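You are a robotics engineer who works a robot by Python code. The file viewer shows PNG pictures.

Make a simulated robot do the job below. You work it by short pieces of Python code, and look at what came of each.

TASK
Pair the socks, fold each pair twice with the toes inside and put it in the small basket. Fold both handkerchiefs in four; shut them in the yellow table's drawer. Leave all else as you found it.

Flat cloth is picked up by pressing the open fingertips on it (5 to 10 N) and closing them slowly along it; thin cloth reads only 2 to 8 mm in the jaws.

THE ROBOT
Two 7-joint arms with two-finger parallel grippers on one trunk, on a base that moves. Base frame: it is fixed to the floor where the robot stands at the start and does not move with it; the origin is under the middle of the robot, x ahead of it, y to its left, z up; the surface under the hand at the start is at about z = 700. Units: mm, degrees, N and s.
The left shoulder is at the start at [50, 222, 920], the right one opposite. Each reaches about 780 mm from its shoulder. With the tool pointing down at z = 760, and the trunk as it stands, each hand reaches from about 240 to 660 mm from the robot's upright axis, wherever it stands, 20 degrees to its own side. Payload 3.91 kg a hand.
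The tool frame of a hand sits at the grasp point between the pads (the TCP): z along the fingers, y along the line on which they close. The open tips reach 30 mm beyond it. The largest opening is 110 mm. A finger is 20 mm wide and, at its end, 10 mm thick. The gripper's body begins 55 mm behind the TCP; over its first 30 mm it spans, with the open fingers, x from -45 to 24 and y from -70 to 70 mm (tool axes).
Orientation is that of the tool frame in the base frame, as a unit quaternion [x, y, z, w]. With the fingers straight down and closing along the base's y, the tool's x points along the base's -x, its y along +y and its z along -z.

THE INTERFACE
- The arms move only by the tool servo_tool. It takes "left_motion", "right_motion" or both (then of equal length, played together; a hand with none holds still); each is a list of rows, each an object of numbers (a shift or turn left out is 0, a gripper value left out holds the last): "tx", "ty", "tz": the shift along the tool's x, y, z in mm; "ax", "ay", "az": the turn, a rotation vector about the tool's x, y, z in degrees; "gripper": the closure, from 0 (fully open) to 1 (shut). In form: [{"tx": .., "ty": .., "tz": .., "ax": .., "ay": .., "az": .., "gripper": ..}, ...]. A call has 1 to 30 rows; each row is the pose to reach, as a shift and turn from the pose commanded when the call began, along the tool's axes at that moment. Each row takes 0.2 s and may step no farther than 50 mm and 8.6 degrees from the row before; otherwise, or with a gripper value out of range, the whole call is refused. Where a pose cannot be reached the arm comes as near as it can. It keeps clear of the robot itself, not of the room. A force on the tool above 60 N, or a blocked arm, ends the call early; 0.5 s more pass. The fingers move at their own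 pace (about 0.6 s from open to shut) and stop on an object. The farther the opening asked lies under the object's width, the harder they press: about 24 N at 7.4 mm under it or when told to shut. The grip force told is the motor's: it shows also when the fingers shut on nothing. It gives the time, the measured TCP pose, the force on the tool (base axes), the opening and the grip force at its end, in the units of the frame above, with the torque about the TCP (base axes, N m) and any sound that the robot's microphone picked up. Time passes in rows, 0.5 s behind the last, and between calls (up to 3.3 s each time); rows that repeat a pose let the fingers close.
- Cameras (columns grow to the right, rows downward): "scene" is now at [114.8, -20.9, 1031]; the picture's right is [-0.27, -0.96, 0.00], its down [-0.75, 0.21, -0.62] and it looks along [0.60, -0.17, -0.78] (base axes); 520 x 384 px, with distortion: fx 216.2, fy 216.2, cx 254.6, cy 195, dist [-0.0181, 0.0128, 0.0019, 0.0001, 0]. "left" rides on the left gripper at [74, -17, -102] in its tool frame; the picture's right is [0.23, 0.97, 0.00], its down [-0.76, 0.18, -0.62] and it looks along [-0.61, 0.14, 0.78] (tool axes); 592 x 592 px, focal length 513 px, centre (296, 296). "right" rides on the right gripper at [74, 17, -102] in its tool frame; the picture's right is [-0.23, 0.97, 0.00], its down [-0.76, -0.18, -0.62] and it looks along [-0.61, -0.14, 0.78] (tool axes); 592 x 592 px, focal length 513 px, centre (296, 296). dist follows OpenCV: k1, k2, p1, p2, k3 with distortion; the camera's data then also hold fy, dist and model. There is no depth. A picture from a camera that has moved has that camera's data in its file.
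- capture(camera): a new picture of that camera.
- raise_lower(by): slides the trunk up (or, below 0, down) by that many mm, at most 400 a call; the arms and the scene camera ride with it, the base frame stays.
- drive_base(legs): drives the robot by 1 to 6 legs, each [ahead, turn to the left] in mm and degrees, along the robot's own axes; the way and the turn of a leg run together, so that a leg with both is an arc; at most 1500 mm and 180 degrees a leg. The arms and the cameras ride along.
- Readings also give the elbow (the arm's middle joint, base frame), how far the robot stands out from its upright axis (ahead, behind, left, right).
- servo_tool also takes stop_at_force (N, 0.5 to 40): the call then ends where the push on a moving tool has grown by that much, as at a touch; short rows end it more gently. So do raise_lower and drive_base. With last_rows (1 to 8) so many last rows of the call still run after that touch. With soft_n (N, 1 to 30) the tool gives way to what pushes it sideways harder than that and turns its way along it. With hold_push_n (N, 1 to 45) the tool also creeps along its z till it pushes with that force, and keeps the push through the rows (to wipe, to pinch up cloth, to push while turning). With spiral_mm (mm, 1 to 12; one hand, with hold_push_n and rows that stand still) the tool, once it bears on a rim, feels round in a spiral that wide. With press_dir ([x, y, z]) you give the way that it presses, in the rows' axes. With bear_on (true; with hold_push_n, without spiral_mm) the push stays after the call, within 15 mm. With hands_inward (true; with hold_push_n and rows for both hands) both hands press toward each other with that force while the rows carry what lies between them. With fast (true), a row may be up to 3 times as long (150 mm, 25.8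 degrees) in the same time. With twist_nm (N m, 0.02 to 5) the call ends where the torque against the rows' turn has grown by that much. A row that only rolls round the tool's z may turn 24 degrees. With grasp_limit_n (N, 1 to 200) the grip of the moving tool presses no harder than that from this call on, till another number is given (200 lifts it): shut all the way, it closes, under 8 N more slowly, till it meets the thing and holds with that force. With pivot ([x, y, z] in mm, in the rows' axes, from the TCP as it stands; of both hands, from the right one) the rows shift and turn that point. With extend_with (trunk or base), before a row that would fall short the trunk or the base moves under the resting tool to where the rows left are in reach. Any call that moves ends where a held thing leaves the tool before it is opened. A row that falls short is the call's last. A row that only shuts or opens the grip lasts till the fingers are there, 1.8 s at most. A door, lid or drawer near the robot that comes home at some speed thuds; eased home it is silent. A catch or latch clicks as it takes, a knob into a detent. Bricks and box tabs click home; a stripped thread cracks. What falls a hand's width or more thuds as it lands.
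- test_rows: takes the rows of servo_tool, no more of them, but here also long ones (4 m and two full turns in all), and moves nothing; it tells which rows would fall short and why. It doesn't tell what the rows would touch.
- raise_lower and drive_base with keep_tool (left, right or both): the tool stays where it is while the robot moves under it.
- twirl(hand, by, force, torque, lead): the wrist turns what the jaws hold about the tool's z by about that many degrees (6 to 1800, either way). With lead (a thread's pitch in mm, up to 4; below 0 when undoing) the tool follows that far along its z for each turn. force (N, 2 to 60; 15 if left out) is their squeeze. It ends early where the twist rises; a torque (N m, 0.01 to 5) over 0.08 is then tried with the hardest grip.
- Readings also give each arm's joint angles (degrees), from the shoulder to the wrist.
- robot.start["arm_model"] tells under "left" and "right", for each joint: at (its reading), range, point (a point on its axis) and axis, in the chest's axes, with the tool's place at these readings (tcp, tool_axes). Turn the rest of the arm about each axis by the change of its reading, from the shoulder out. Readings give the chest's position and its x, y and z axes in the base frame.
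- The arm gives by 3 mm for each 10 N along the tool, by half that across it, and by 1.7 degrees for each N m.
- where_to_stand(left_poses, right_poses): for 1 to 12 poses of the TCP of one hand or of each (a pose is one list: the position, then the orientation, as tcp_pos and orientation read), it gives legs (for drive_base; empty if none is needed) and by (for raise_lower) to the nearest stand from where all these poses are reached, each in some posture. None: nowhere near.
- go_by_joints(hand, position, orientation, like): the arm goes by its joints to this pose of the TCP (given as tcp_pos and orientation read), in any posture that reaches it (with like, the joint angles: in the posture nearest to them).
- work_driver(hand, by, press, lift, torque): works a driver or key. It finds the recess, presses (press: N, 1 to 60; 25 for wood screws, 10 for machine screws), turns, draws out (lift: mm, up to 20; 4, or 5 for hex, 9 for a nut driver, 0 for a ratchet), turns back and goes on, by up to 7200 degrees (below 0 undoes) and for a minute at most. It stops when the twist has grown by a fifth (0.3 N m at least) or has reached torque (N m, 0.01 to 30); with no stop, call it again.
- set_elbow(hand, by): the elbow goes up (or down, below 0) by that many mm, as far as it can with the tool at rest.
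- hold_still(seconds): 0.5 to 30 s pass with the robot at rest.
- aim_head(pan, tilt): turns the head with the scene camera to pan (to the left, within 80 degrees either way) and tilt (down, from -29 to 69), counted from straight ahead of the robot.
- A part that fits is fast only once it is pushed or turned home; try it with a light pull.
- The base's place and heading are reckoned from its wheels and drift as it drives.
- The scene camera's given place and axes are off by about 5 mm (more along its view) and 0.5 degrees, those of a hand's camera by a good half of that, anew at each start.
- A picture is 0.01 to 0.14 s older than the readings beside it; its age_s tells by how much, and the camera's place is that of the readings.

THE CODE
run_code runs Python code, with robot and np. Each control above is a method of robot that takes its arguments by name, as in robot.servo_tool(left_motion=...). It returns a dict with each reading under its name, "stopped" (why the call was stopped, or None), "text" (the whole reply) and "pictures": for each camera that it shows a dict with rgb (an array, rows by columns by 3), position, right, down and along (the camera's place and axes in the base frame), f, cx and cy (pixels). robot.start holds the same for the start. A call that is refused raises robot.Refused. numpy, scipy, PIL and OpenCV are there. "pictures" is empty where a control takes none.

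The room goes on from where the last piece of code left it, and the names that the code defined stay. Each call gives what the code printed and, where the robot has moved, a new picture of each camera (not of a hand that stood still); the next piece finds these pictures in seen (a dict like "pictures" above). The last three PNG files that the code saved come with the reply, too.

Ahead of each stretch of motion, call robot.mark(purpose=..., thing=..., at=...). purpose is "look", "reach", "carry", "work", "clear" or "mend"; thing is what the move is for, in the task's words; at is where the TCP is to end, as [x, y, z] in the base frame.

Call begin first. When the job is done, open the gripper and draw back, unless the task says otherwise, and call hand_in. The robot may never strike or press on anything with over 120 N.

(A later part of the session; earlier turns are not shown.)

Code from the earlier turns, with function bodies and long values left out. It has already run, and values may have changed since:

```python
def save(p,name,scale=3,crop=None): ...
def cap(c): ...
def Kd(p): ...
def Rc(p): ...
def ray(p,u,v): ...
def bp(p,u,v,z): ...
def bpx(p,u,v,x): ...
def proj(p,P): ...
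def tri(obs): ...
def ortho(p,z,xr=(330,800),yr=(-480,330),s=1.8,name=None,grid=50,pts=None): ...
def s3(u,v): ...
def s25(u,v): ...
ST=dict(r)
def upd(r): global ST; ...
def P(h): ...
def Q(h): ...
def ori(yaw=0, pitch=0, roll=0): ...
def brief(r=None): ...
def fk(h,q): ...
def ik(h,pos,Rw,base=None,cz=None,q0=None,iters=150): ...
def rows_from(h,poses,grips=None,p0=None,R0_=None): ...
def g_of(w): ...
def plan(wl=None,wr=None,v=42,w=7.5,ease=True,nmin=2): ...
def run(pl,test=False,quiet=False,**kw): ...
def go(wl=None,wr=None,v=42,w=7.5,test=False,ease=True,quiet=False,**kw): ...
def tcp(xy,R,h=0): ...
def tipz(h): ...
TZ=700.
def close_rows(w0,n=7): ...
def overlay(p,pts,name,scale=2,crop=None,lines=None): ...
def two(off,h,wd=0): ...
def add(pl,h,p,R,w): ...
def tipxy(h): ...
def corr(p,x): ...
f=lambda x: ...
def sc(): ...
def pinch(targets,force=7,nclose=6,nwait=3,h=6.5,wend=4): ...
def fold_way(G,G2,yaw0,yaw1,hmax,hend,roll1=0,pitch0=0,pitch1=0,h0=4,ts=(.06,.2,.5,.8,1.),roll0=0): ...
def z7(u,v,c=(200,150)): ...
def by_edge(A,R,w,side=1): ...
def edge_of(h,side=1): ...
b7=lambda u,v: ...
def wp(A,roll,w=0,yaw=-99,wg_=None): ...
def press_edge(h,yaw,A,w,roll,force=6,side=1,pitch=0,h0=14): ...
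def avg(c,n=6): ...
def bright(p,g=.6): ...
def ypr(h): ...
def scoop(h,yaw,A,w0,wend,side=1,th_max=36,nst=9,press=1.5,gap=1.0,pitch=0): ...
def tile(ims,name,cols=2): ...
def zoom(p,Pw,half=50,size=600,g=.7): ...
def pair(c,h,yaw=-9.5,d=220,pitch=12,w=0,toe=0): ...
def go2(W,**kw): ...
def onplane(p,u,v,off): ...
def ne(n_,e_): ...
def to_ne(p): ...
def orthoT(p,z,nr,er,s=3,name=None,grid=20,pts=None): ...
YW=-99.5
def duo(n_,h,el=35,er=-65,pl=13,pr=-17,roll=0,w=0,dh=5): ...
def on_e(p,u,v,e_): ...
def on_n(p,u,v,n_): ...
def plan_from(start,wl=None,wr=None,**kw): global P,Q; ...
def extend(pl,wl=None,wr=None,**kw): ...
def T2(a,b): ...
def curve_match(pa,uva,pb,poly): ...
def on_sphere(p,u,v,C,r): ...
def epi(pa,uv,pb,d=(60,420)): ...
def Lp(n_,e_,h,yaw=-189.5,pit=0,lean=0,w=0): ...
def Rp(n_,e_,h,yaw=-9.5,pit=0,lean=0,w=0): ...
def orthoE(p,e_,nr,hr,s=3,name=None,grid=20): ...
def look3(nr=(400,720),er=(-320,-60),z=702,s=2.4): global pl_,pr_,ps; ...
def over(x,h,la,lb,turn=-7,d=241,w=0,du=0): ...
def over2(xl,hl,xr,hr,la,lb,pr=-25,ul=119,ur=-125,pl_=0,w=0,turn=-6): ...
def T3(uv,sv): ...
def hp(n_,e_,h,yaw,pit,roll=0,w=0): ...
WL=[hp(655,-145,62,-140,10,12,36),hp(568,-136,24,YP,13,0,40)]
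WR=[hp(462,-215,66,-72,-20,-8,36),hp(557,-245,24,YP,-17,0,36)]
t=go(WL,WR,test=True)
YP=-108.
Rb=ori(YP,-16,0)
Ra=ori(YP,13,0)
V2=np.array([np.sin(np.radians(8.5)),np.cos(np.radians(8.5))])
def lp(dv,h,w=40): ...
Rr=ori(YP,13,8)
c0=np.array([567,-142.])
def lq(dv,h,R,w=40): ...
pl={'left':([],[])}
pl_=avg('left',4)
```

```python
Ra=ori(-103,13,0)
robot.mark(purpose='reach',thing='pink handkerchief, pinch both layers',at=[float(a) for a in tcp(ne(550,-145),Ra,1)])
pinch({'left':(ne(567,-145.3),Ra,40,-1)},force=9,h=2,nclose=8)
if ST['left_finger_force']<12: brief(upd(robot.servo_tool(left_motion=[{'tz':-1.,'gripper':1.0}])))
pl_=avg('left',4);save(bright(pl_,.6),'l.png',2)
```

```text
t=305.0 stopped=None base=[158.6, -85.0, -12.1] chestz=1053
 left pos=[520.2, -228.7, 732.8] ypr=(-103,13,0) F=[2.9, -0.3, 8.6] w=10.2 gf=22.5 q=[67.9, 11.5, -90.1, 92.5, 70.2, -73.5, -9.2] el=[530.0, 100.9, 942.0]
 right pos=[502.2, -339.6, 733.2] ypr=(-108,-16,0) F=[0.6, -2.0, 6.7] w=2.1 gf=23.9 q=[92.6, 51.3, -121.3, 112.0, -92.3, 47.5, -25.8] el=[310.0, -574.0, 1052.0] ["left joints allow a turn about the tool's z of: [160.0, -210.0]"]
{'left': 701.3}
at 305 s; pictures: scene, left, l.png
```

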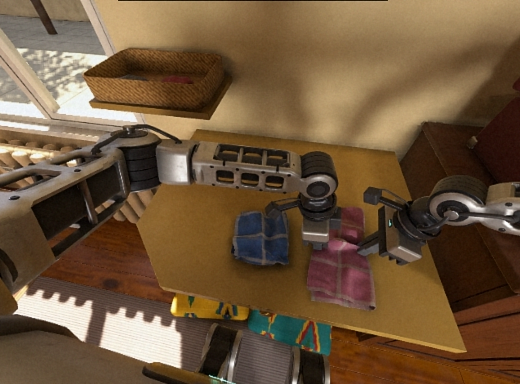

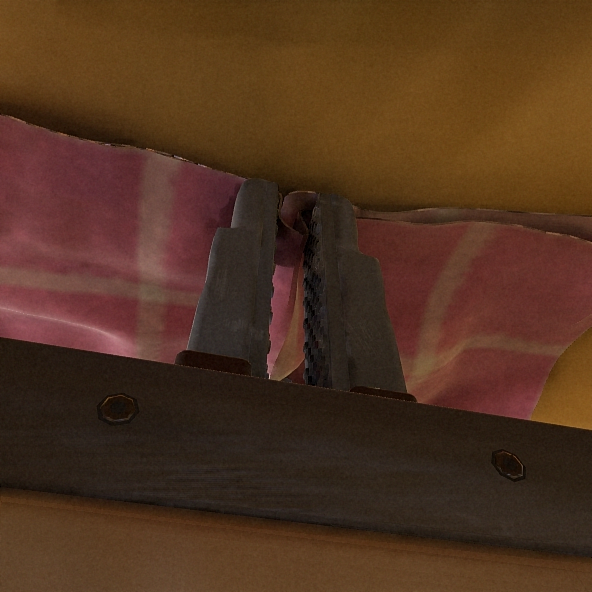

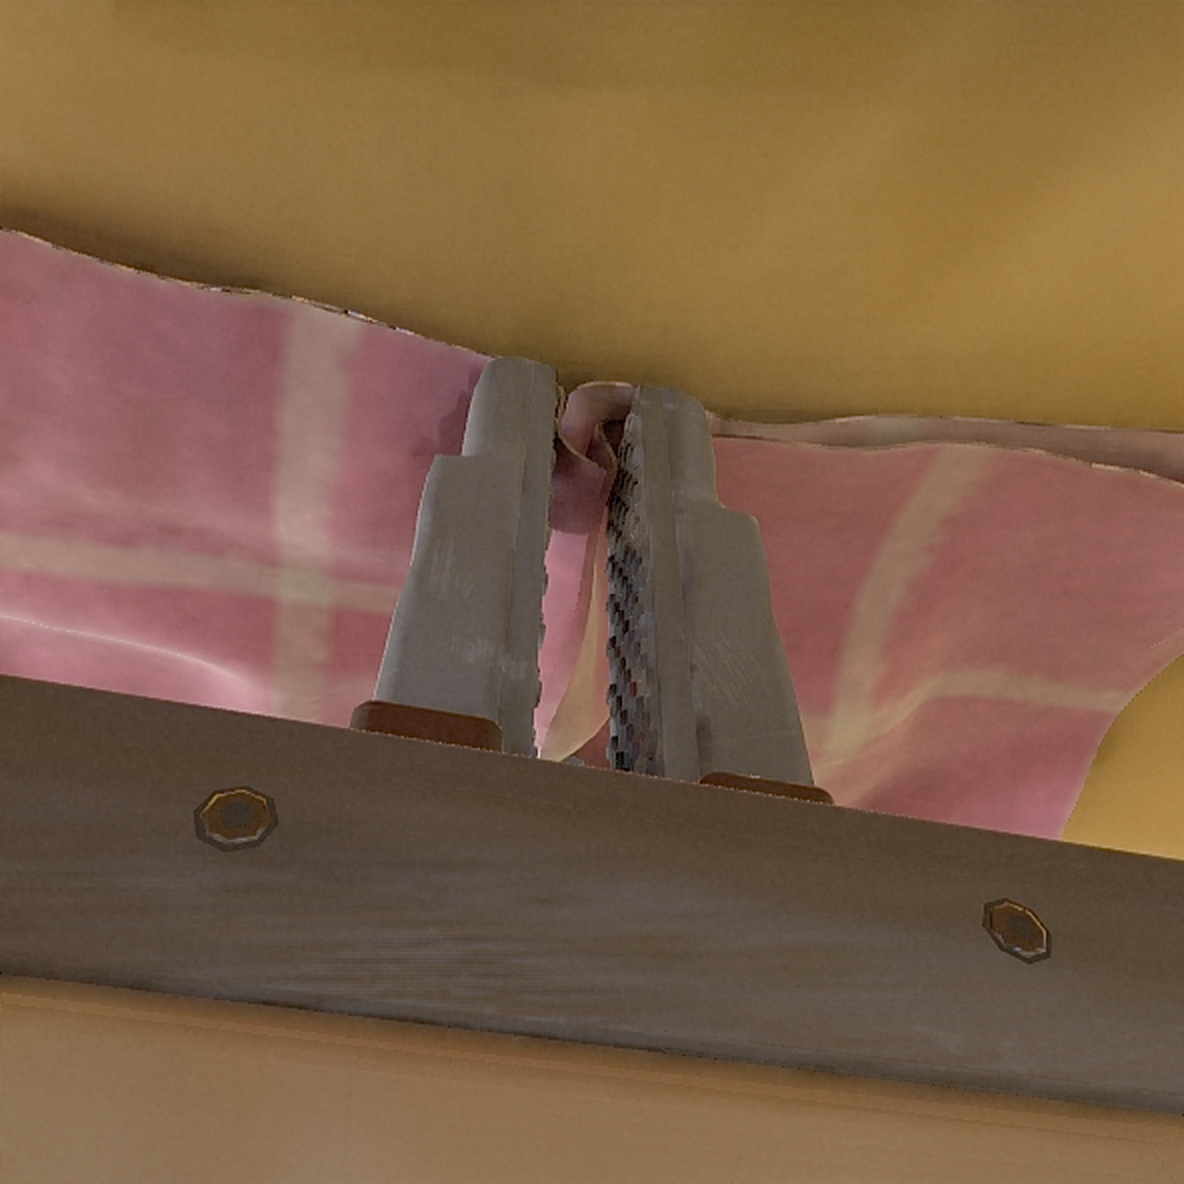

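```python
def duo(n_,h,el=-144,er=-246,pl=13,pr=-17,roll=0,w=0,dh=0,yaw=YW):
    a=ori(yaw,pl,roll);b=ori(yaw,pr,roll)
    return (tcp(ne(n_,el),a,h),a,w),(tcp(ne(n_,er),b,h+dh),b,w)
Wl=[duo(553,35,yaw=-103),duo(568,88,yaw=-101),duo(630,138,roll=8)]
Wd=[duo(672,134,roll=16),duo(690,120,roll=22),duo(672,104,roll=24),duo(632,86,roll=24),duo(585,66,roll=22)]
We=[duo(535,38,-143,-247,roll=20),duo(505,18,-142,-248,roll=18),duo(486,7,-142,-248,roll=16,dh=1)]
t=go2(Wl+Wd+We,test=True)
if 'every row' in t['text']:
    robot.mark(purpose='work',thing='pink handkerchief, second fold: lift at the middle',at=[float(a) for a in Wl[-1][0][0]])
    go2(Wl,v=26)
    save(bright(avg('scene',2),.8),'s.png',5,(230,110,430,310))
```

```text
13 rows: every row is in reach
t=307.1 stopped=None base=[158.6, -85.0, -12.1] chestz=1053
 left pos=[593.9, -238.2, 863.3] ypr=(-100,13,8) F=[-0.2, -0.5, -1.0] w=9.9 gf=21.5 q=[81.4, 10.7, -80.6, 88.3, 76.2, -83.3, -10.5] el=[548.0, 93.0, 1012.0]
 right pos=[575.7, -355.4, 867.3] ypr=(-100,-17,8) F=[1.4, 0.2, 0.7] w=1.9 gf=23.8 q=[105.9, 50.4, -111.6, 104.6, -76.9, 60.8, -41.7] el=[310.0, -568.9, 1102.0] ["left joints allow a turn about the tool's z of: [160.0, -200.0]", "right joints allow a turn about the tool's z of: [220.0, -130.0]"]
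at 307 s; pictures: scene, right, left, s.png
```

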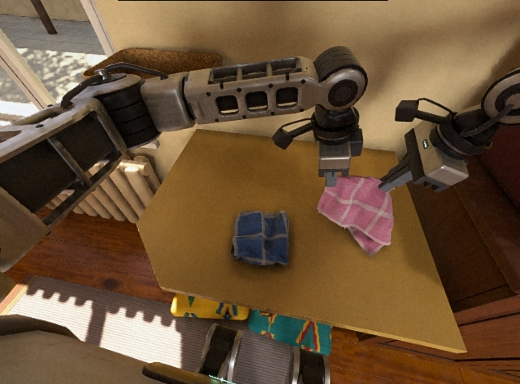

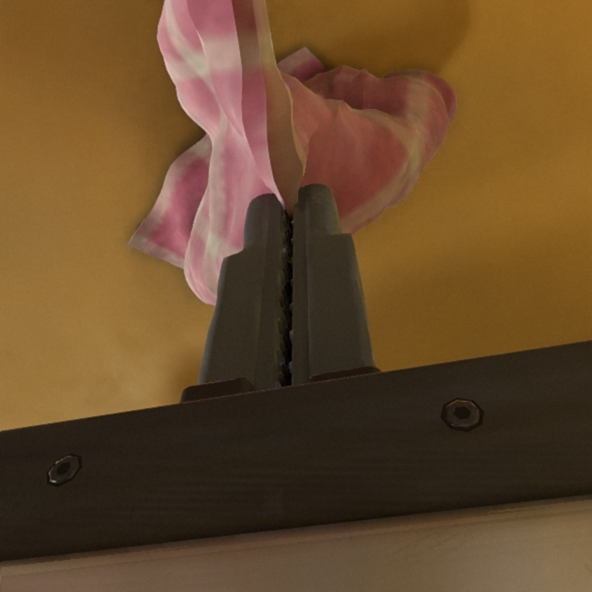

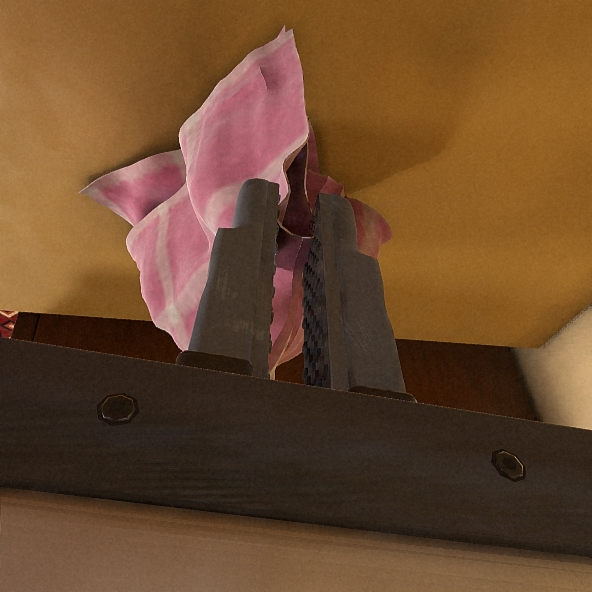

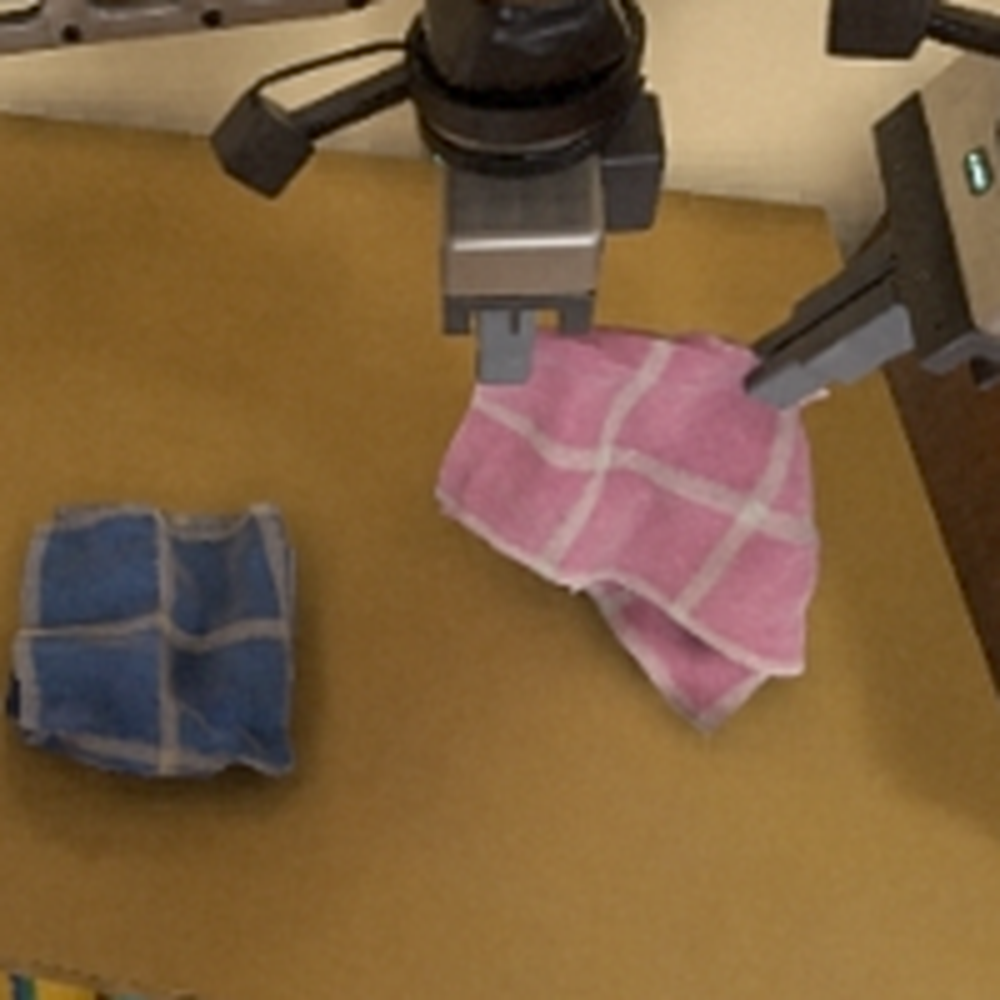

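```python
for C_ in ((690,-150),(720,-170),(660,-110)):
  for yaw in (0,25,50):
    for pit in (60,75):
        R=ori(yaw,pit,0);p_=np.r_[ne(*C_),TZ+205]-R.apply([0,0,30])
        a=ik('right',p_,R,q0=[100,30,-110,110,-120,70,-60]);b=ik('right',p_-R.apply([0,0,60]),R,q0=a[0])
        print(C_,yaw,pit,a,b[:3])
for C_ in ((690,-150),(720,-170)):
    for yaw in (-20,15):
        R=ori(yaw,0,12);print(C_,yaw,ik('left',np.r_[ne(*C_),TZ+335]-R.apply([0,0,30]),R))
```

```text
(690, -150) 0 60 (array([ 110.,   33., -119.,  124., -153.,   65.,  -76.]), 0.0, 0.0, array([ 372., -509., 1130.])) (array([ 115.,   37., -117.,  136., -148.,   71.,  -75.]), 0.0, 0.0)
(690, -150) 0 75 (array([ 124.,   12., -144.,  127., -161.,   73.,  -35.]), 16.5, 10.2, array([ 398., -416., 1202.])) (array([ 128.,   12., -144.,  139., -161.,   81.,  -33.]), 11.9, 7.8)
(690, -150) 25 60 (array([ 109.,   47., -121.,  120., -152.,   30., -101.]), 0.2, 0.1, array([ 319., -558., 1115.])) (array([ 120.,   57., -126.,  131., -145.,   31., -106.]), 0.0, 0.0)
(690, -150) 25 75 (array([  48.,   51.,  -61.,  122., -161.,   35., -131.]), 0.1, 0.1, array([ 268., -561.,  927.])) (array([  44.,   63.,  -57.,  133., -161.,   34., -127.]), 0.0, 0.0)
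(690, -150) 50 60 (array([ 124.,   39., -144.,  106., -145.,  -13., -113.]), 0.3, 0.0, array([ 325., -532., 1172.])) (array([ 135.,   49., -144.,  112., -161.,  -18.,  -96.]), 54.8, 6.3)
(690, -150) 50 75 (array([  94.,   55., -113.,  106., -161.,  -12., -115.]), 0.0, 0.1, array([ 296., -579., 1060.])) (array([ 107.,   64., -126.,  111., -161.,  -18., -115.]), 0.1, 0.1)
(720, -170) 0 60 (array([ 109.,   36., -119.,  119., -152.,   58.,  -80.]), 0.0, 0.0, array([ 363., -521., 1124.])) (array([ 115.,   41., -118.,  131., -148.,   64.,  -80.]), 0.0, 0.0)
(720, -170) 0 75 (array([ 121.,   19., -144.,  122., -161.,   67.,  -40.]), 31.3, 14.6, array([ 390., -449., 1187.])) (array([ 125.,   23., -144.,  136., -161.,   75.,  -41.]), 31.6, 13.5)
(720, -170) 25 60 (array([ 110.,   47., -122.,  113., -147.,   24., -107.]), 0.0, 0.0, array([ 318., -558., 1116.])) (array([ 122.,   56., -129.,  124., -140.,   24., -113.]), 0.0, 0.0)
(720, -170) 25 75 (array([  61.,   54.,  -73.,  115., -161.,   27., -124.]), 0.1, 0.1, array([ 278., -573.,  965.])) (array([  59.,   66.,  -71.,  126., -161.,   26., -122.]), 0.0, 0.0)
(720, -170) 50 60 (array([ 122.,   38., -144.,   97., -153.,  -20., -105.]), 0.3, 0.0, array([ 333., -529., 1165.])) (array([ 132.,   47., -144.,  103., -161.,  -24.,  -96.]), 52.1, 6.1)
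(720, -170) 50 75 (array([  97.,   52., -116.,   97., -161.,  -19., -113.]), 0.1, 0.0, array([ 307., -573., 1067.])) (array([ 107.,   61., -127.,  102., -161.,  -24., -113.]), 0.1, 0.1)
(660, -110) 0 60 (array([ 110.,   25., -118.,  126., -150.,   73.,  -70.]), 0.0, 0.0, array([ 397., -474., 1139.])) (array([ 115.,   27., -114.,  138., -145.,   80.,  -68.]), 0.0, 0.0)
(660, -110) 0 75 (array([ 127.,   -0., -144.,  128., -161.,   78.,  -28.]), 2.4, 2.1, array([ 407., -352., 1217.])) (array([ 130.,   -0., -142.,  141., -160.,   87.,  -26.]), 0.0, 0.0)
(660, -110) 25 60 (array([ 109.,   42., -119.,  126., -156.,   40.,  -92.]), 0.3, 0.0, array([ 342., -540., 1119.])) (array([ 117.,   51., -122.,  137., -151.,   41.,  -96.]), 0.0, 0.0)
(660, -110) 25 75 (array([  30.,   35.,  -43.,  128., -161.,   49., -149.]), 0.5, 0.2, array([ 261., -499.,  843.])) (array([  24.,   46.,  -37.,  140., -159.,   50., -146.]), 0.0, 0.0)
(660, -110) 50 60 (array([ 120.,   40., -136.,  113., -136.,   -2., -122.]), 0.0, 0.0, array([ 329., -535., 1160.])) (array([ 134.,   47., -144.,  120., -161.,   -8.,  -96.]), 18.8, 2.3)
(660, -110) 50 75 (array([  88.,   54., -106.,  114., -161.,   -1., -117.]), 0.0, 0.1, array([ 300., -576., 1041.])) (array([ 100.,   64., -117.,  120., -161.,   -7., -116.]), 0.0, 0.1)
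(690, -150) -20 (array([ 113.,  -18.,  -89.,   18.,   93., -112.,   30.]), 69.9, 4.6, array([ 480.,  -38., 1164.]))
(690, -150) 15 (array([ 110.,  -13., -110.,   26.,  112., -110.,   49.]), 113.0, 13.7, array([ 501.,  -18., 1145.]))
(720, -170) -20 (array([ 114.,  -13.,  -90.,   34.,   96., -111.,   36.]), 81.0, 3.1, array([ 492.,  -16., 1170.]))
(720, -170) 15 (array([ 118.,    9.,  -92.,   77.,  115., -102.,   98.]), 160.5, 9.4, array([ 516.,   95., 1193.]))
at 307 s; pictures: none, as the robot has not moved
```

```python
def tp(n_,e_,h,yaw,pit,roll=0,w=0):
    R=ori(yaw,pit,roll);return (np.r_[ne(n_,e_),TZ+h]-R.apply([0,0,30]),R,w)
WL=[tp(632,-142,142,-99.5,13,8),tp(645,-130,215,-85,16,4),tp(672,-120,300,-55,22,0)]
WR=[tp(622,-262,172,-99.5,-17,8,30),tp(560,-265,205,-55,5,0,40),tp(572,-165,215,-5,36,0,44)]
go(WL,WR,test=True)
qL=qR=None
for a,b in zip(WL,WR):
    x=ik('left',a[0],a[1],q0=qL);y=ik('right',b[0],b[1],q0=qR);qL=x[0];qR=y[0];print(x,y)
```

```text
17 rows: every row is in reach
(array([ 82.,  10., -80.,  88.,  77., -84., -11.]), 0.1, 0.0, array([ 549.,   94., 1016.])) (array([ 110.,   54., -110.,  106.,  -74.,   65.,  -44.]), 0.0, 0.0, array([ 289., -576., 1111.]))
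(array([ 88.,  11., -73.,  85.,  83., -90.,   0.]), 0.2, 0.0, array([ 551.,   99., 1048.])) (array([ 118.,   47., -109.,  116.,  -77.,   85.,  -72.]), 0.0, 0.0, array([ 307., -554., 1150.]))
(array([ 96.,  11., -68.,  82.,  82., -94.,  27.]), 0.1, 0.0, array([ 549.,   99., 1090.])) (array([ 120.,   36., -109.,  135., -111.,   74.,  -83.]), 0.0, 0.0, array([ 344., -516., 1171.]))
at 307 s; pictures: scene
```

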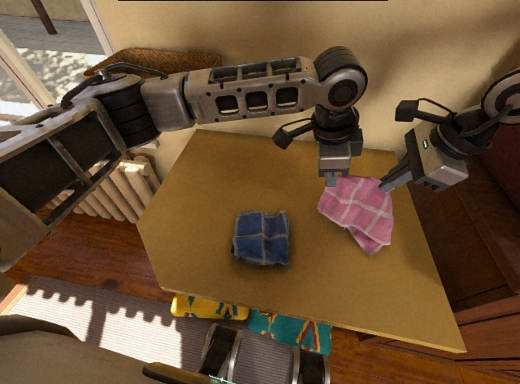

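```python
WR[-1]=tp(565,-170,222,-5,34,0,44)
robot.mark(purpose='mend',thing='pink handkerchief, hang it open again',at=[float(a) for a in WL[-1][0]])
pl={'left':([],[]),'right':([],[])}
add(pl,'left',P('left'),Q('left'),0);add(pl,'right',P('right')+[0,0,1],Q('right'),24)
extend(pl,WL,WR,v=36,w=8)
run(pl)
for i in range(6): cap('scene')
ps1=avg('scene',2);pr1=avg('right',2);pl1=avg('left',2)
save(bright(ps1,.8),'s.png',2);save(bright(pr1,.8),'r.png',2)
```

```text
t=311.6 stopped=None base=[158.6, -85.0, -12.1] chestz=1052
 left pos=[636.6, -220.4, 1028.1] ypr=(-55,22,0) F=[0.4, 0.5, -1.6] w=9.9 gf=21.3 q=[96.8, 11.7, -69.7, 82.0, 83.1, -93.1, 26.8] el=[549.0, 100.0, 1094.0]
 right pos=[512.4, -258.3, 946.5] ypr=(-5,34,0) F=[-0.3, -3.1, 1.6] w=43.8 gf=0.1 q=[119.9, 37.3, -106.6, 135.4, -106.5, 75.1, -85.6] el=[340.0, -522.0, 1171.0] ["left joints allow a turn about the tool's z of: [200.0, -150.0]", "right joints allow a turn about the tool's z of: [270.0, -90.0]"]
at 313 s; pictures: scene, right, left, s.png, r.png
```

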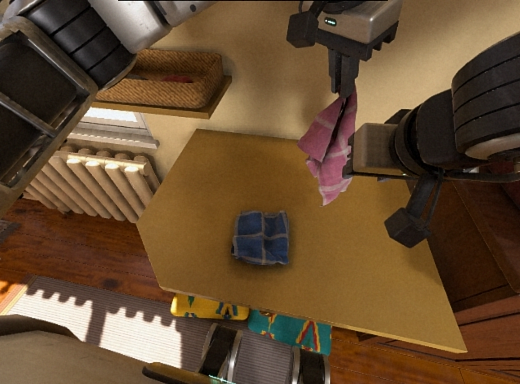

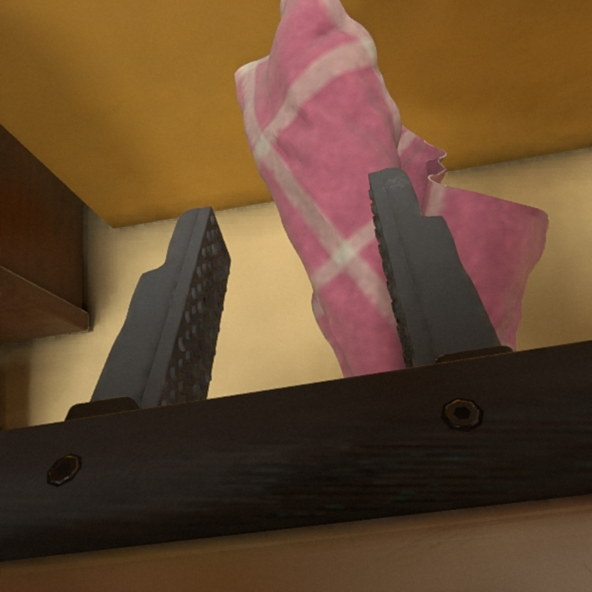

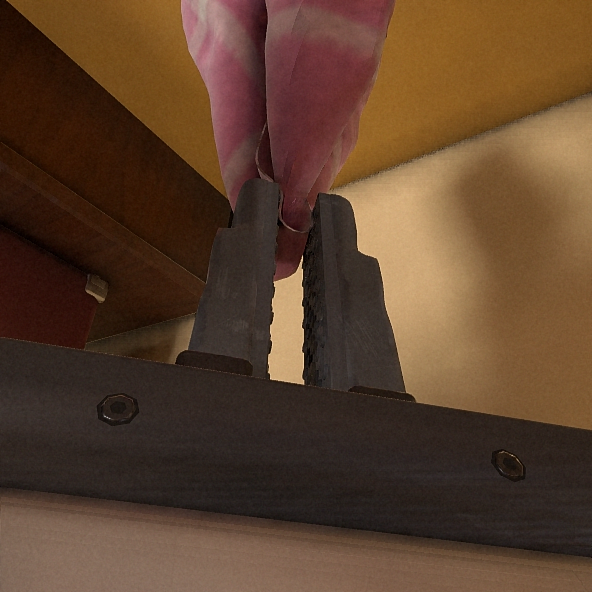

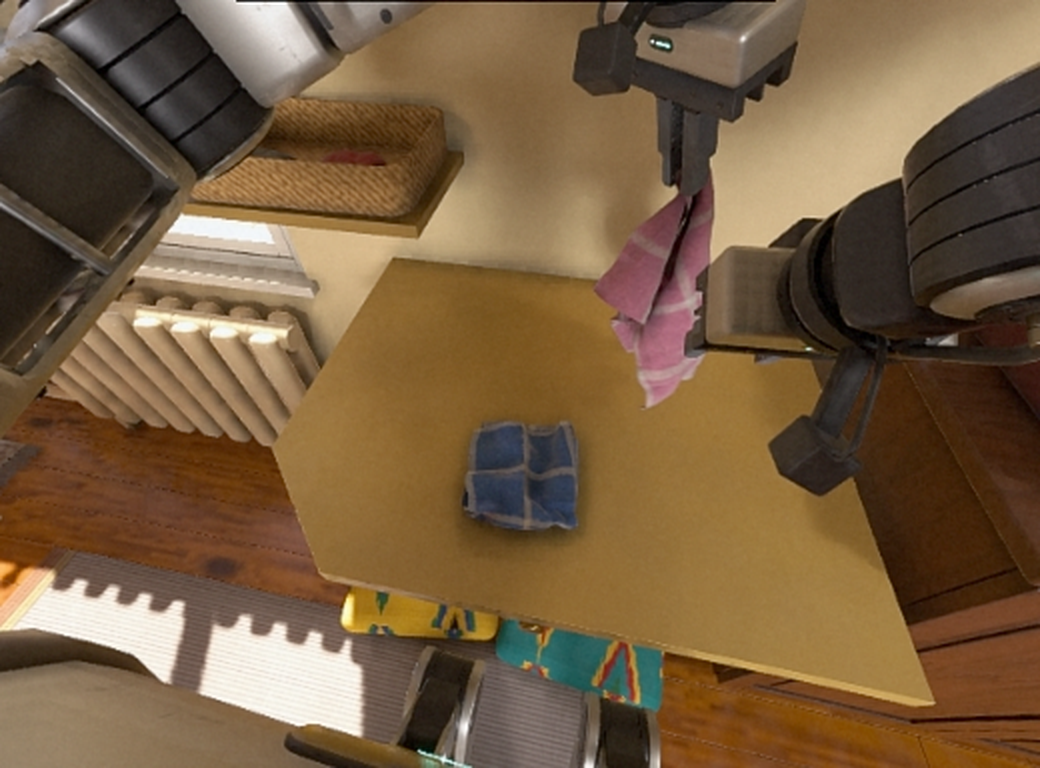

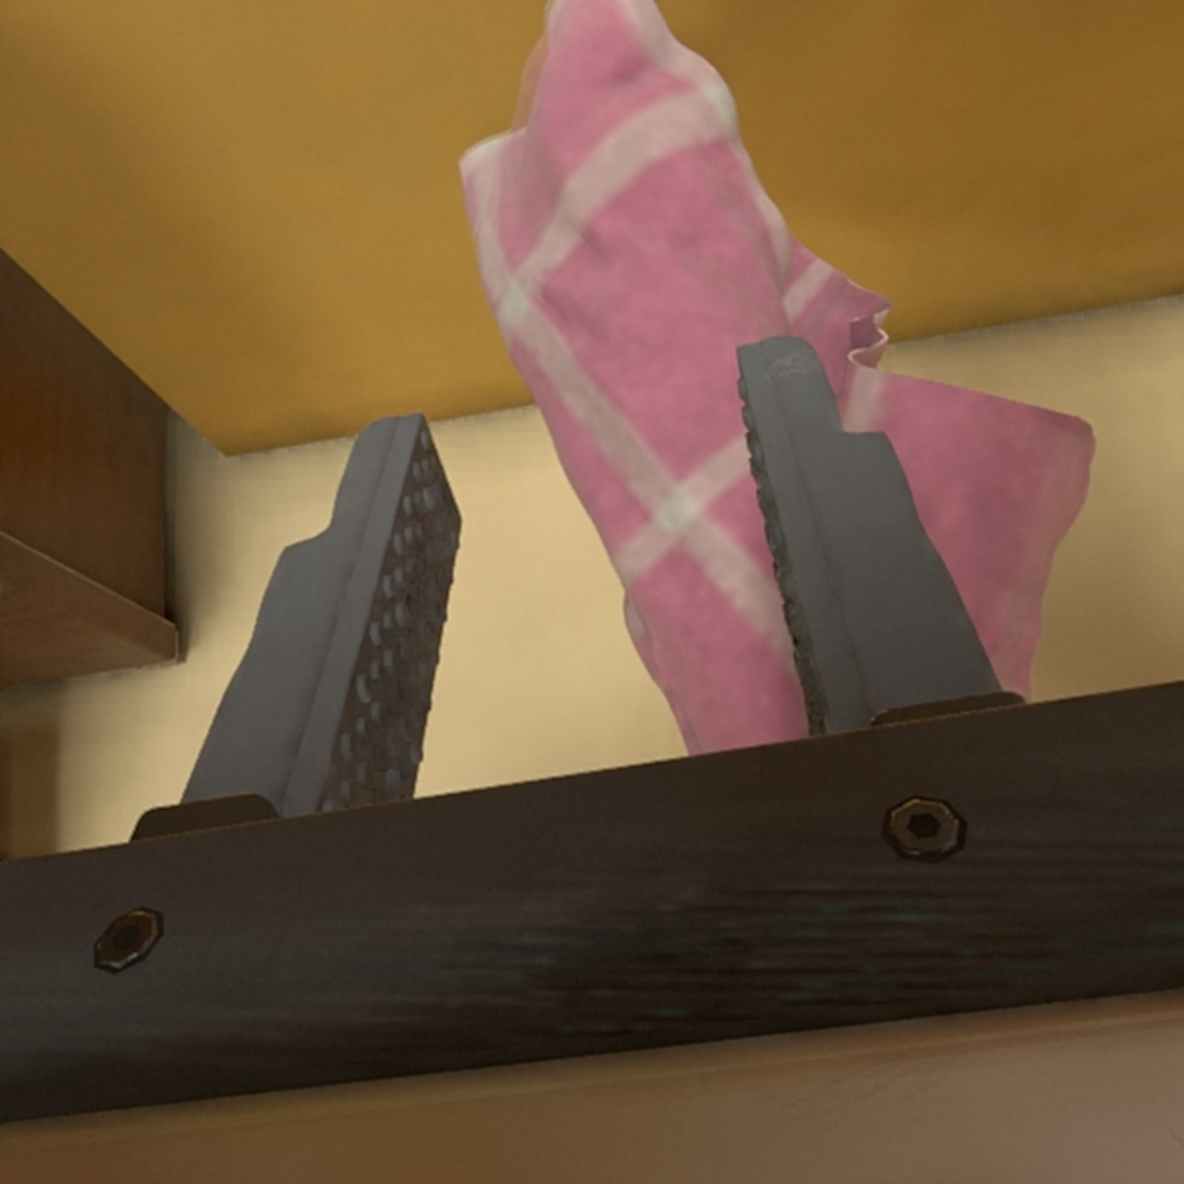

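```python
ps1=avg('scene',6);pr1=avg('right',3)
save(bright(ps1,.75),'s.png',8,(285,80,375,215));save(bright(pr1,.75),'r.png',3,(220,0,570,380))
```

```text
at 314 s; pictures: s.png, r.png
```

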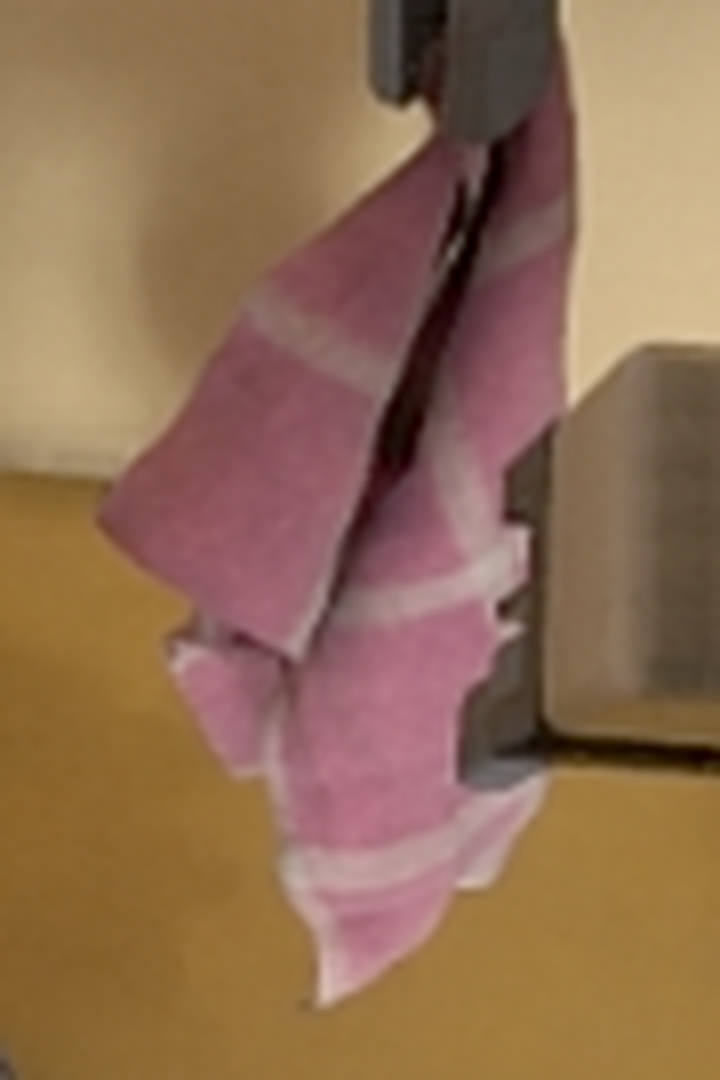

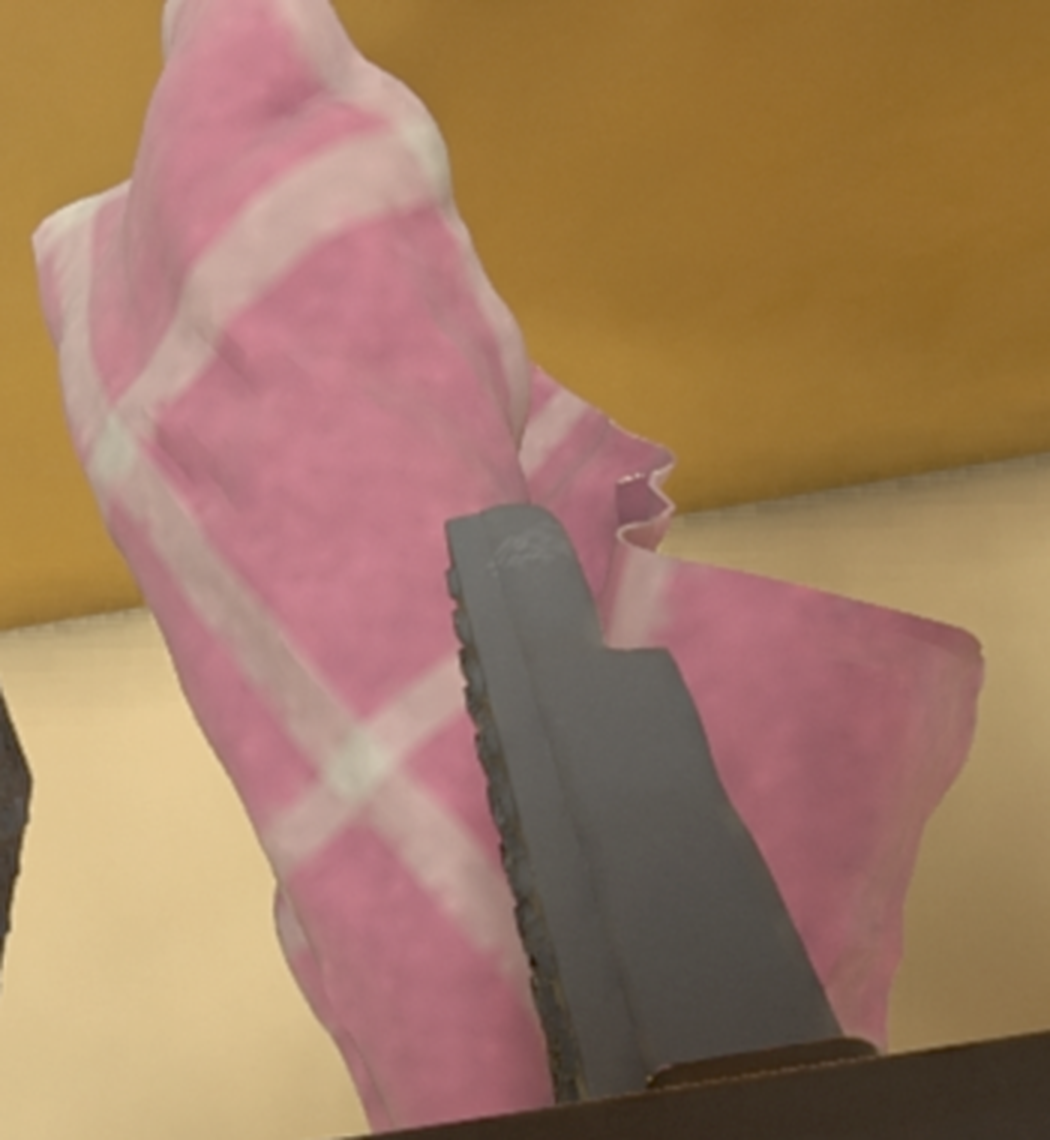

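```python
def T4(r,s):
    X,res=tri([(pr1,220+r[0]/3-.5,r[1]/3-.5),(ps1,285+s[0]/8-.5,80+s[1]/8-.5)]);print(np.r_[to_ne(X[:2]),X[2]-TZ].round(0),np.abs(res).max());return X
Cc=T4((984,648),(98,520));Cs=T4((620,540),(295,658))
G=P('left')+Q('left').apply([0,0,25]);print(to_ne(G[:2]),G[2]-TZ,np.linalg.norm(Cc-G),np.linalg.norm(Cc-Cs))
nrm=np.cross(G-Cc,Cs-Cc);nrm/=np.linalg.norm(nrm);print('normal n,e,z',np.r_[to_ne(nrm[:2]),nrm[2]].round(2))
for yaw in (-20,0,20):
  for pit in (10,22,30):
    p_,R,_=tp(680,-135,300,yaw,pit,0);print(yaw,pit,ik('left',p_,R))
```

```text
[644. -64. 202.] 2.1
[ 625. -115.  184.] 3.4
[ 670.89406546 -118.88655655] 304.90629515737885 119.78611199585097 57.84962161191689
normal n,e,z [ 0.91 -0.22 -0.35]
-20 10 (array([ 102.,   -3.,  -74.,   59.,   84., -104.,   54.]), 0.3, 0.0, array([ 529.,   26., 1119.]))
-20 22 (array([101.,   3., -74.,  75.,  76., -99.,  63.]), 0.0, 0.0, array([ 538.,   55., 1113.]))
-20 30 (array([100.,   5., -76.,  84.,  70., -96.,  68.]), 0.1, 0.0, array([ 542.,   69., 1108.]))
0 10 (array([ 103.,   -6.,  -74.,   55.,   83., -106.,   72.]), 0.0, 0.0, array([ 523.,   13., 1122.]))
0 22 (array([ 102.,   -3.,  -76.,   69.,   75., -104.,   80.]), 0.0, 0.0, array([ 529.,   28., 1120.]))
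0 30 (array([ 102.,   -2.,  -78.,   77.,   69., -103.,   85.]), 0.0, 0.0, array([ 531.,   34., 1118.]))
20 10 (array([ 103.,   -9.,  -75.,   50.,   81., -109.,   90.]), 0.0, 0.0, array([ 515.,   -3., 1125.]))
20 22 (array([ 104.,   -9.,  -78.,   59.,   74., -109.,   96.]), 0.0, 0.0, array([ 516.,   -2., 1125.]))
20 30 (array([ 104.,   -9.,  -80.,   64.,   68., -110.,   99.]), 0.0, 0.0, array([ 515.,   -4., 1124.]))
at 314 s; pictures: none, as the robot has not moved
```

```python
WL=[tp(678,-126,300,-28,22,0),tp(682,-130,300,0,22,0)]
WR=[tp(556,-128,226,-26,46,0,44),tp(578,-88,232,-48,58,0,44)]
t=go(WL,WR,test=True)
print(ik('right',*WR[-1][:2]),ik('right',*tp(633,-131,200,-48,58)[:2]))
if 'every row' in t['text']:
    robot.mark(purpose='mend',thing='pink handkerchief, take a corner',at=[float(a) for a in tp(633,-131,200,-48,58)[0]])
    go(WL,WR,v=30,w=7)
    for i in range(8): cap('scene')
    ps1=avg('scene',2);pr1=avg('right',2)
    save(bright(ps1,.8),'s.png',2);save(bright(pr1,.8),'r.png',2)
```

```text
9 rows: every row is in reach
(array([ 117.,   -9., -109.,  107., -102.,  110.,  -35.]), 0.0, 0.0, array([ 431., -301., 1178.])) (array([ 111.,   -1., -115.,  106., -114.,  105.,  -41.]), 0.0, 0.0, array([ 440., -348., 1150.]))
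t=316.3 stopped=None base=[158.6, -85.0, -12.1] chestz=1052
 left pos=[639.7, -240.5, 1027.7] ypr=(-0,22,-0) F=[2.1, 1.6, -0.4] w=8.3 gf=17.3 q=[101.5, -1.4, -75.3, 70.4, 74.0, -104.5, 79.9] el=[532.0, 33.0, 1117.0]
 right pos=[538.8, -164.2, 947.6] ypr=(-47,58,-1) F=[-0.2, 0.3, -0.7] w=43.8 gf=0.0 q=[124.5, -12.7, -113.6, 106.5, -95.6, 102.0, -33.9] el=[414.0, -283.9, 1208.0] ["left joints allow a turn about the tool's z of: [250.0, -90.0]", "right joints allow a turn about the tool's z of: [200.0, -130.0]"]
at 318 s; pictures: scene, right, left, s.png, r.png
```

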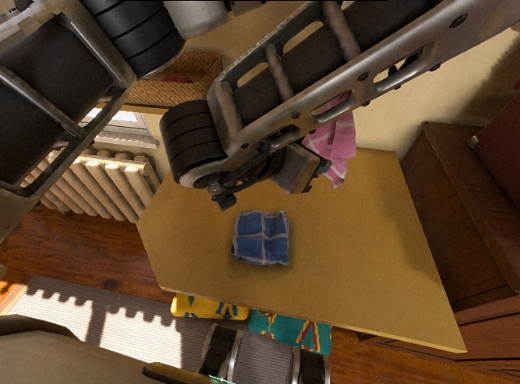

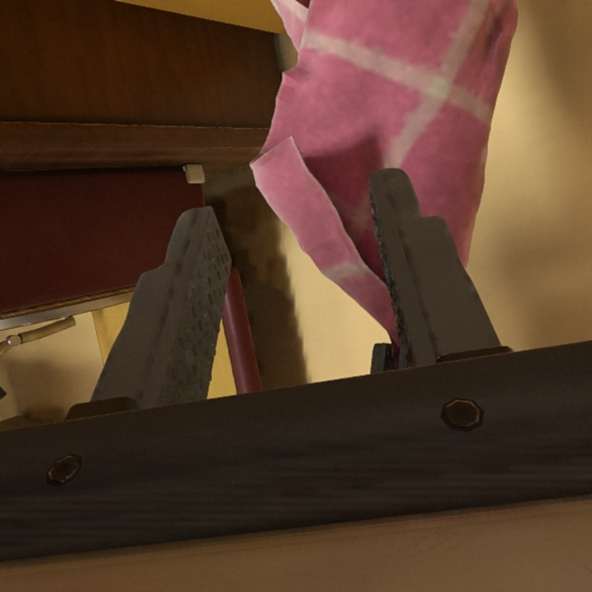

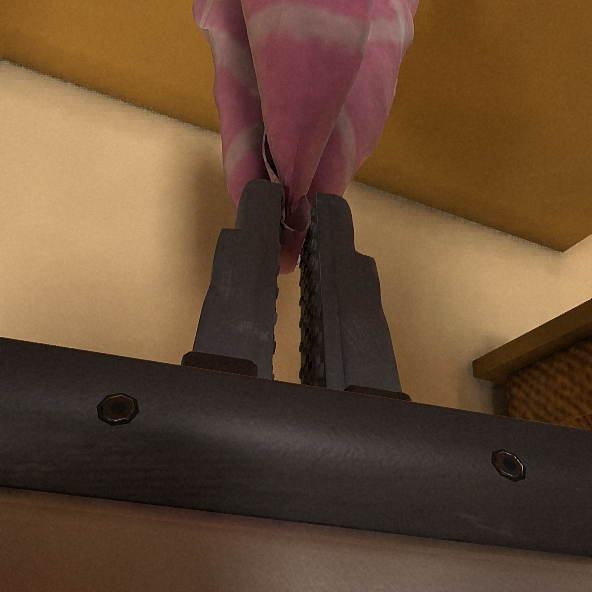

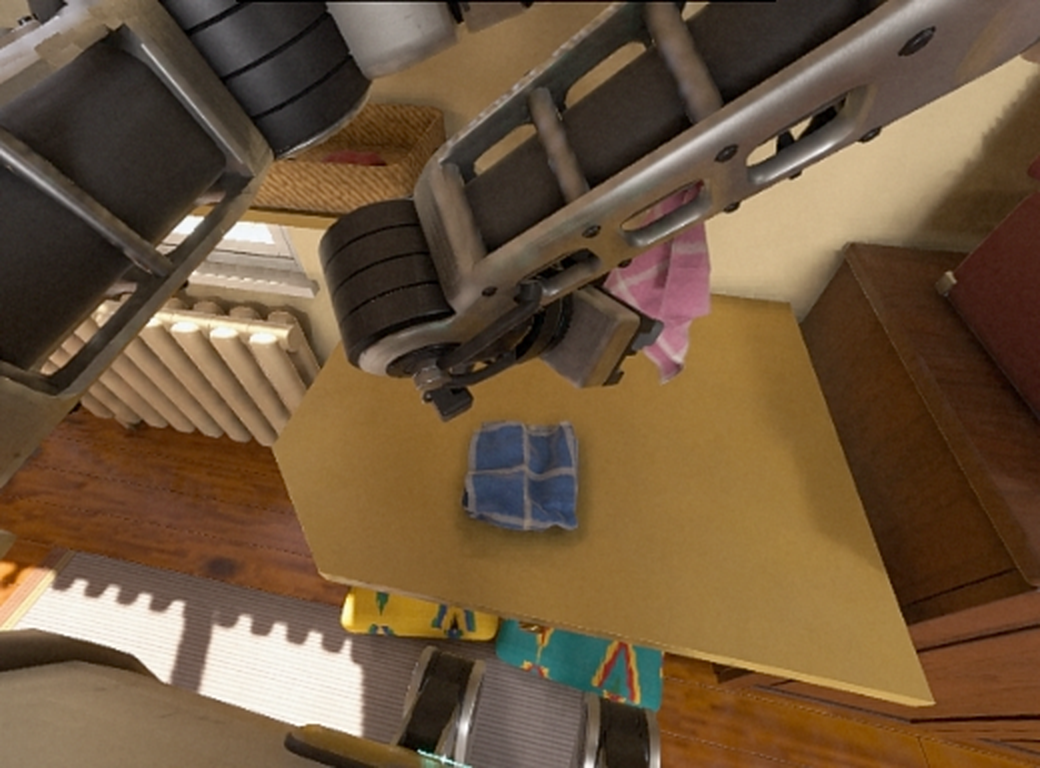

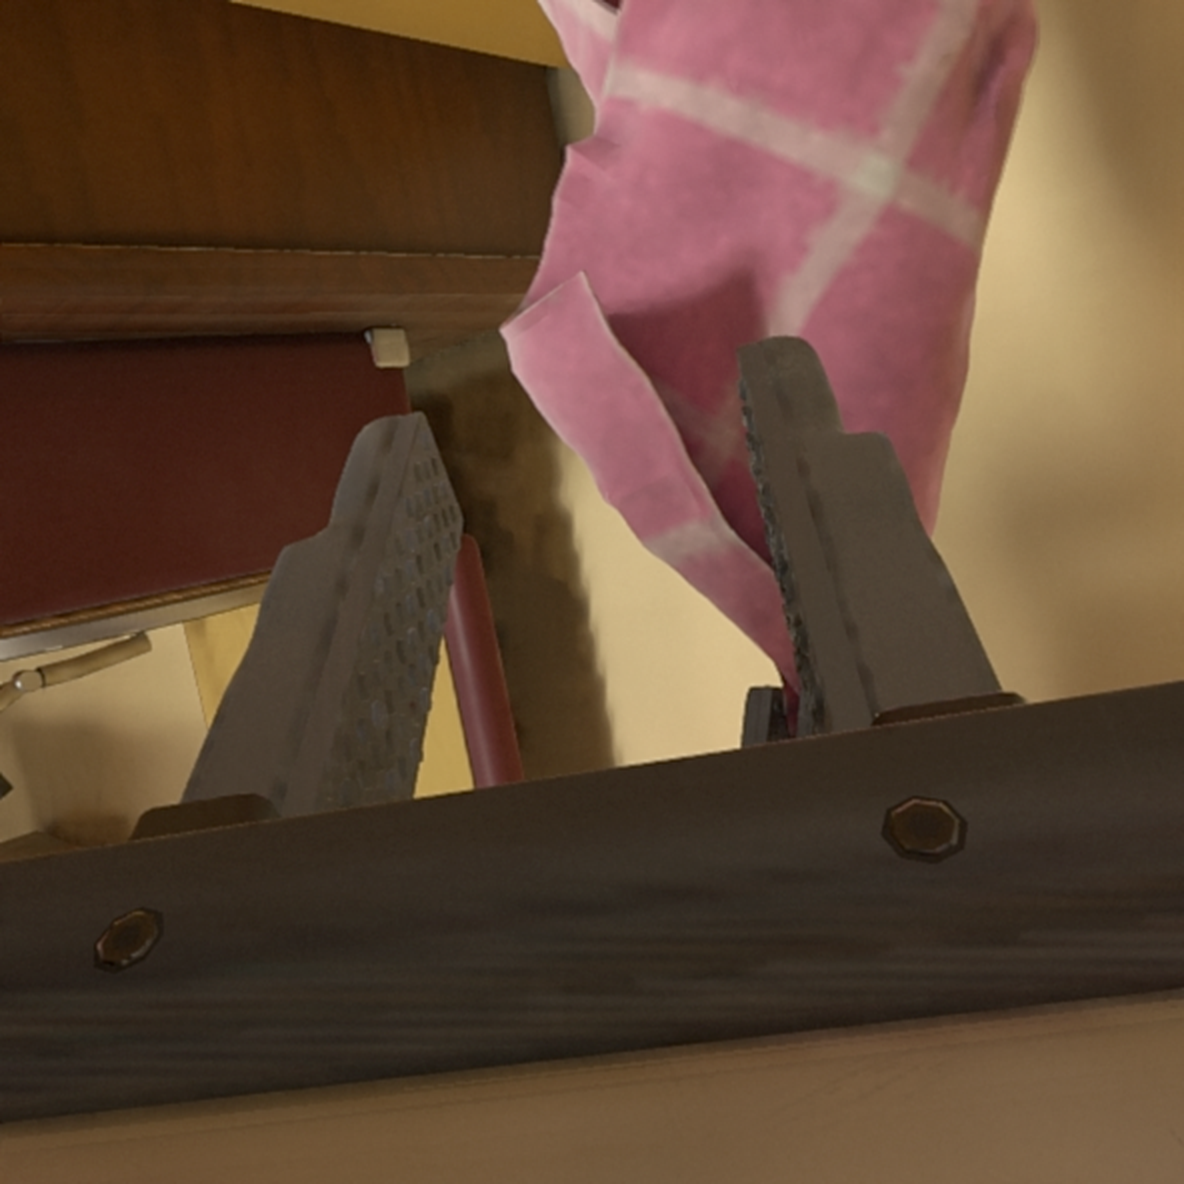

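```python
pr1=avg('right',2)
G=P('left')+Q('left').apply([0,0,25])
pred=np.r_[ne(621.5,-120.6),TZ+202];print(proj(pr1,pred),proj(pr1,G))
c=on_sphere(pr1,291,135.5,G,120);s=on_sphere(pr1,250.5,164,G,np.linalg.norm(Cs-np.r_[ne(670.9,-118.9),TZ+304.9]))
for X in c+s: print(np.r_[to_ne(X[:2]),X[2]-TZ].round(0))
w=ray(pr1,291,135.5);w/=np.linalg.norm(w);o=np.array(pr1['position']);X=o+w*(w@(pred-o));print('nearest to prediction',np.r_[to_ne(X[:2]),X[2]-TZ].round(0),np.linalg.norm(X-G))
tipc=P('right')+Q('right').apply([0,0,30]);print(Q('right').inv().apply(X-tipc).round(0))
save(bright(pr1,.8),'r.png',4,(220,100,420,380))
```

```text
[[302.60898688 141.29116536]] [[407.93407765 352.88719495]]
[ 627. -131.  197.]
[ 649. -152.  191.]
[ 592. -120.  210.]
[ 657. -193.  194.]
nearest to prediction [ 618. -123.  199.] 122.16567370533866
[ 0. -2. 62.]
at 320 s; pictures: r.png
```

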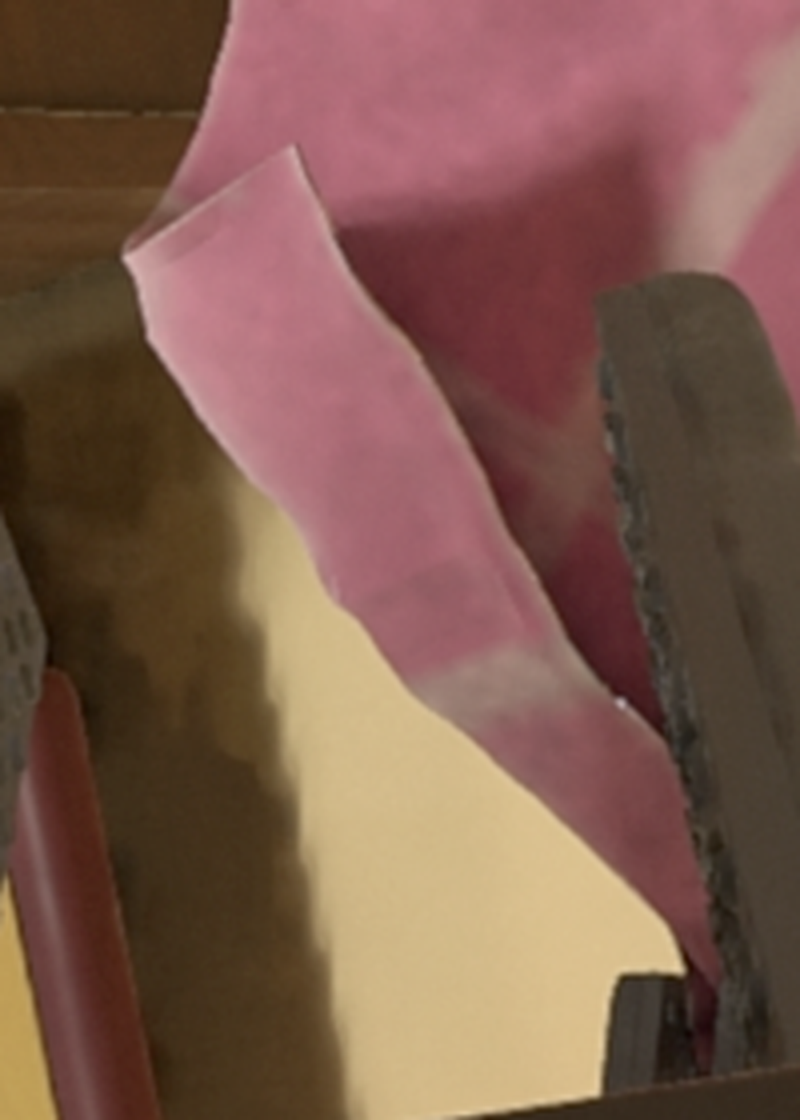

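```python
C3=X+w*2;RR=Q('right');xR,yR,zR=RR.apply(np.eye(3))
T=C3-12*xR+16*zR-2*yR
go(None,[(T-zR*26-zR*30,RR,36)],v=24)
pr2=avg('right',3);print(proj(pr2,C3));save(bright(pr2,.8),'r.png',2)
```

```text
t=321.0 stopped=None base=[158.6, -85.0, -12.1] chestz=1052
 left pos=[639.8, -240.8, 1027.6] ypr=(-0,22,-0) F=[1.4, 0.7, -0.8] w=8.3 gf=17.1 q=[101.5, -1.5, -75.3, 70.2, 74.0, -104.5, 79.9] el=[532.0, 32.0, 1117.0]
 right pos=[571.2, -205.4, 929.3] ypr=(-47,58,-1) F=[-2.0, 0.5, -2.3] w=35.8 gf=0.1 q=[122.4, -7.3, -120.2, 107.1, -102.0, 96.7, -36.6] el=[420.0, -314.0, 1200.0] ["right joints allow a turn about the tool's z of: [180.0, -130.0]"]
[[290.63721296 164.0556097 ]]
at 321 s; pictures: scene, right, r.png
```

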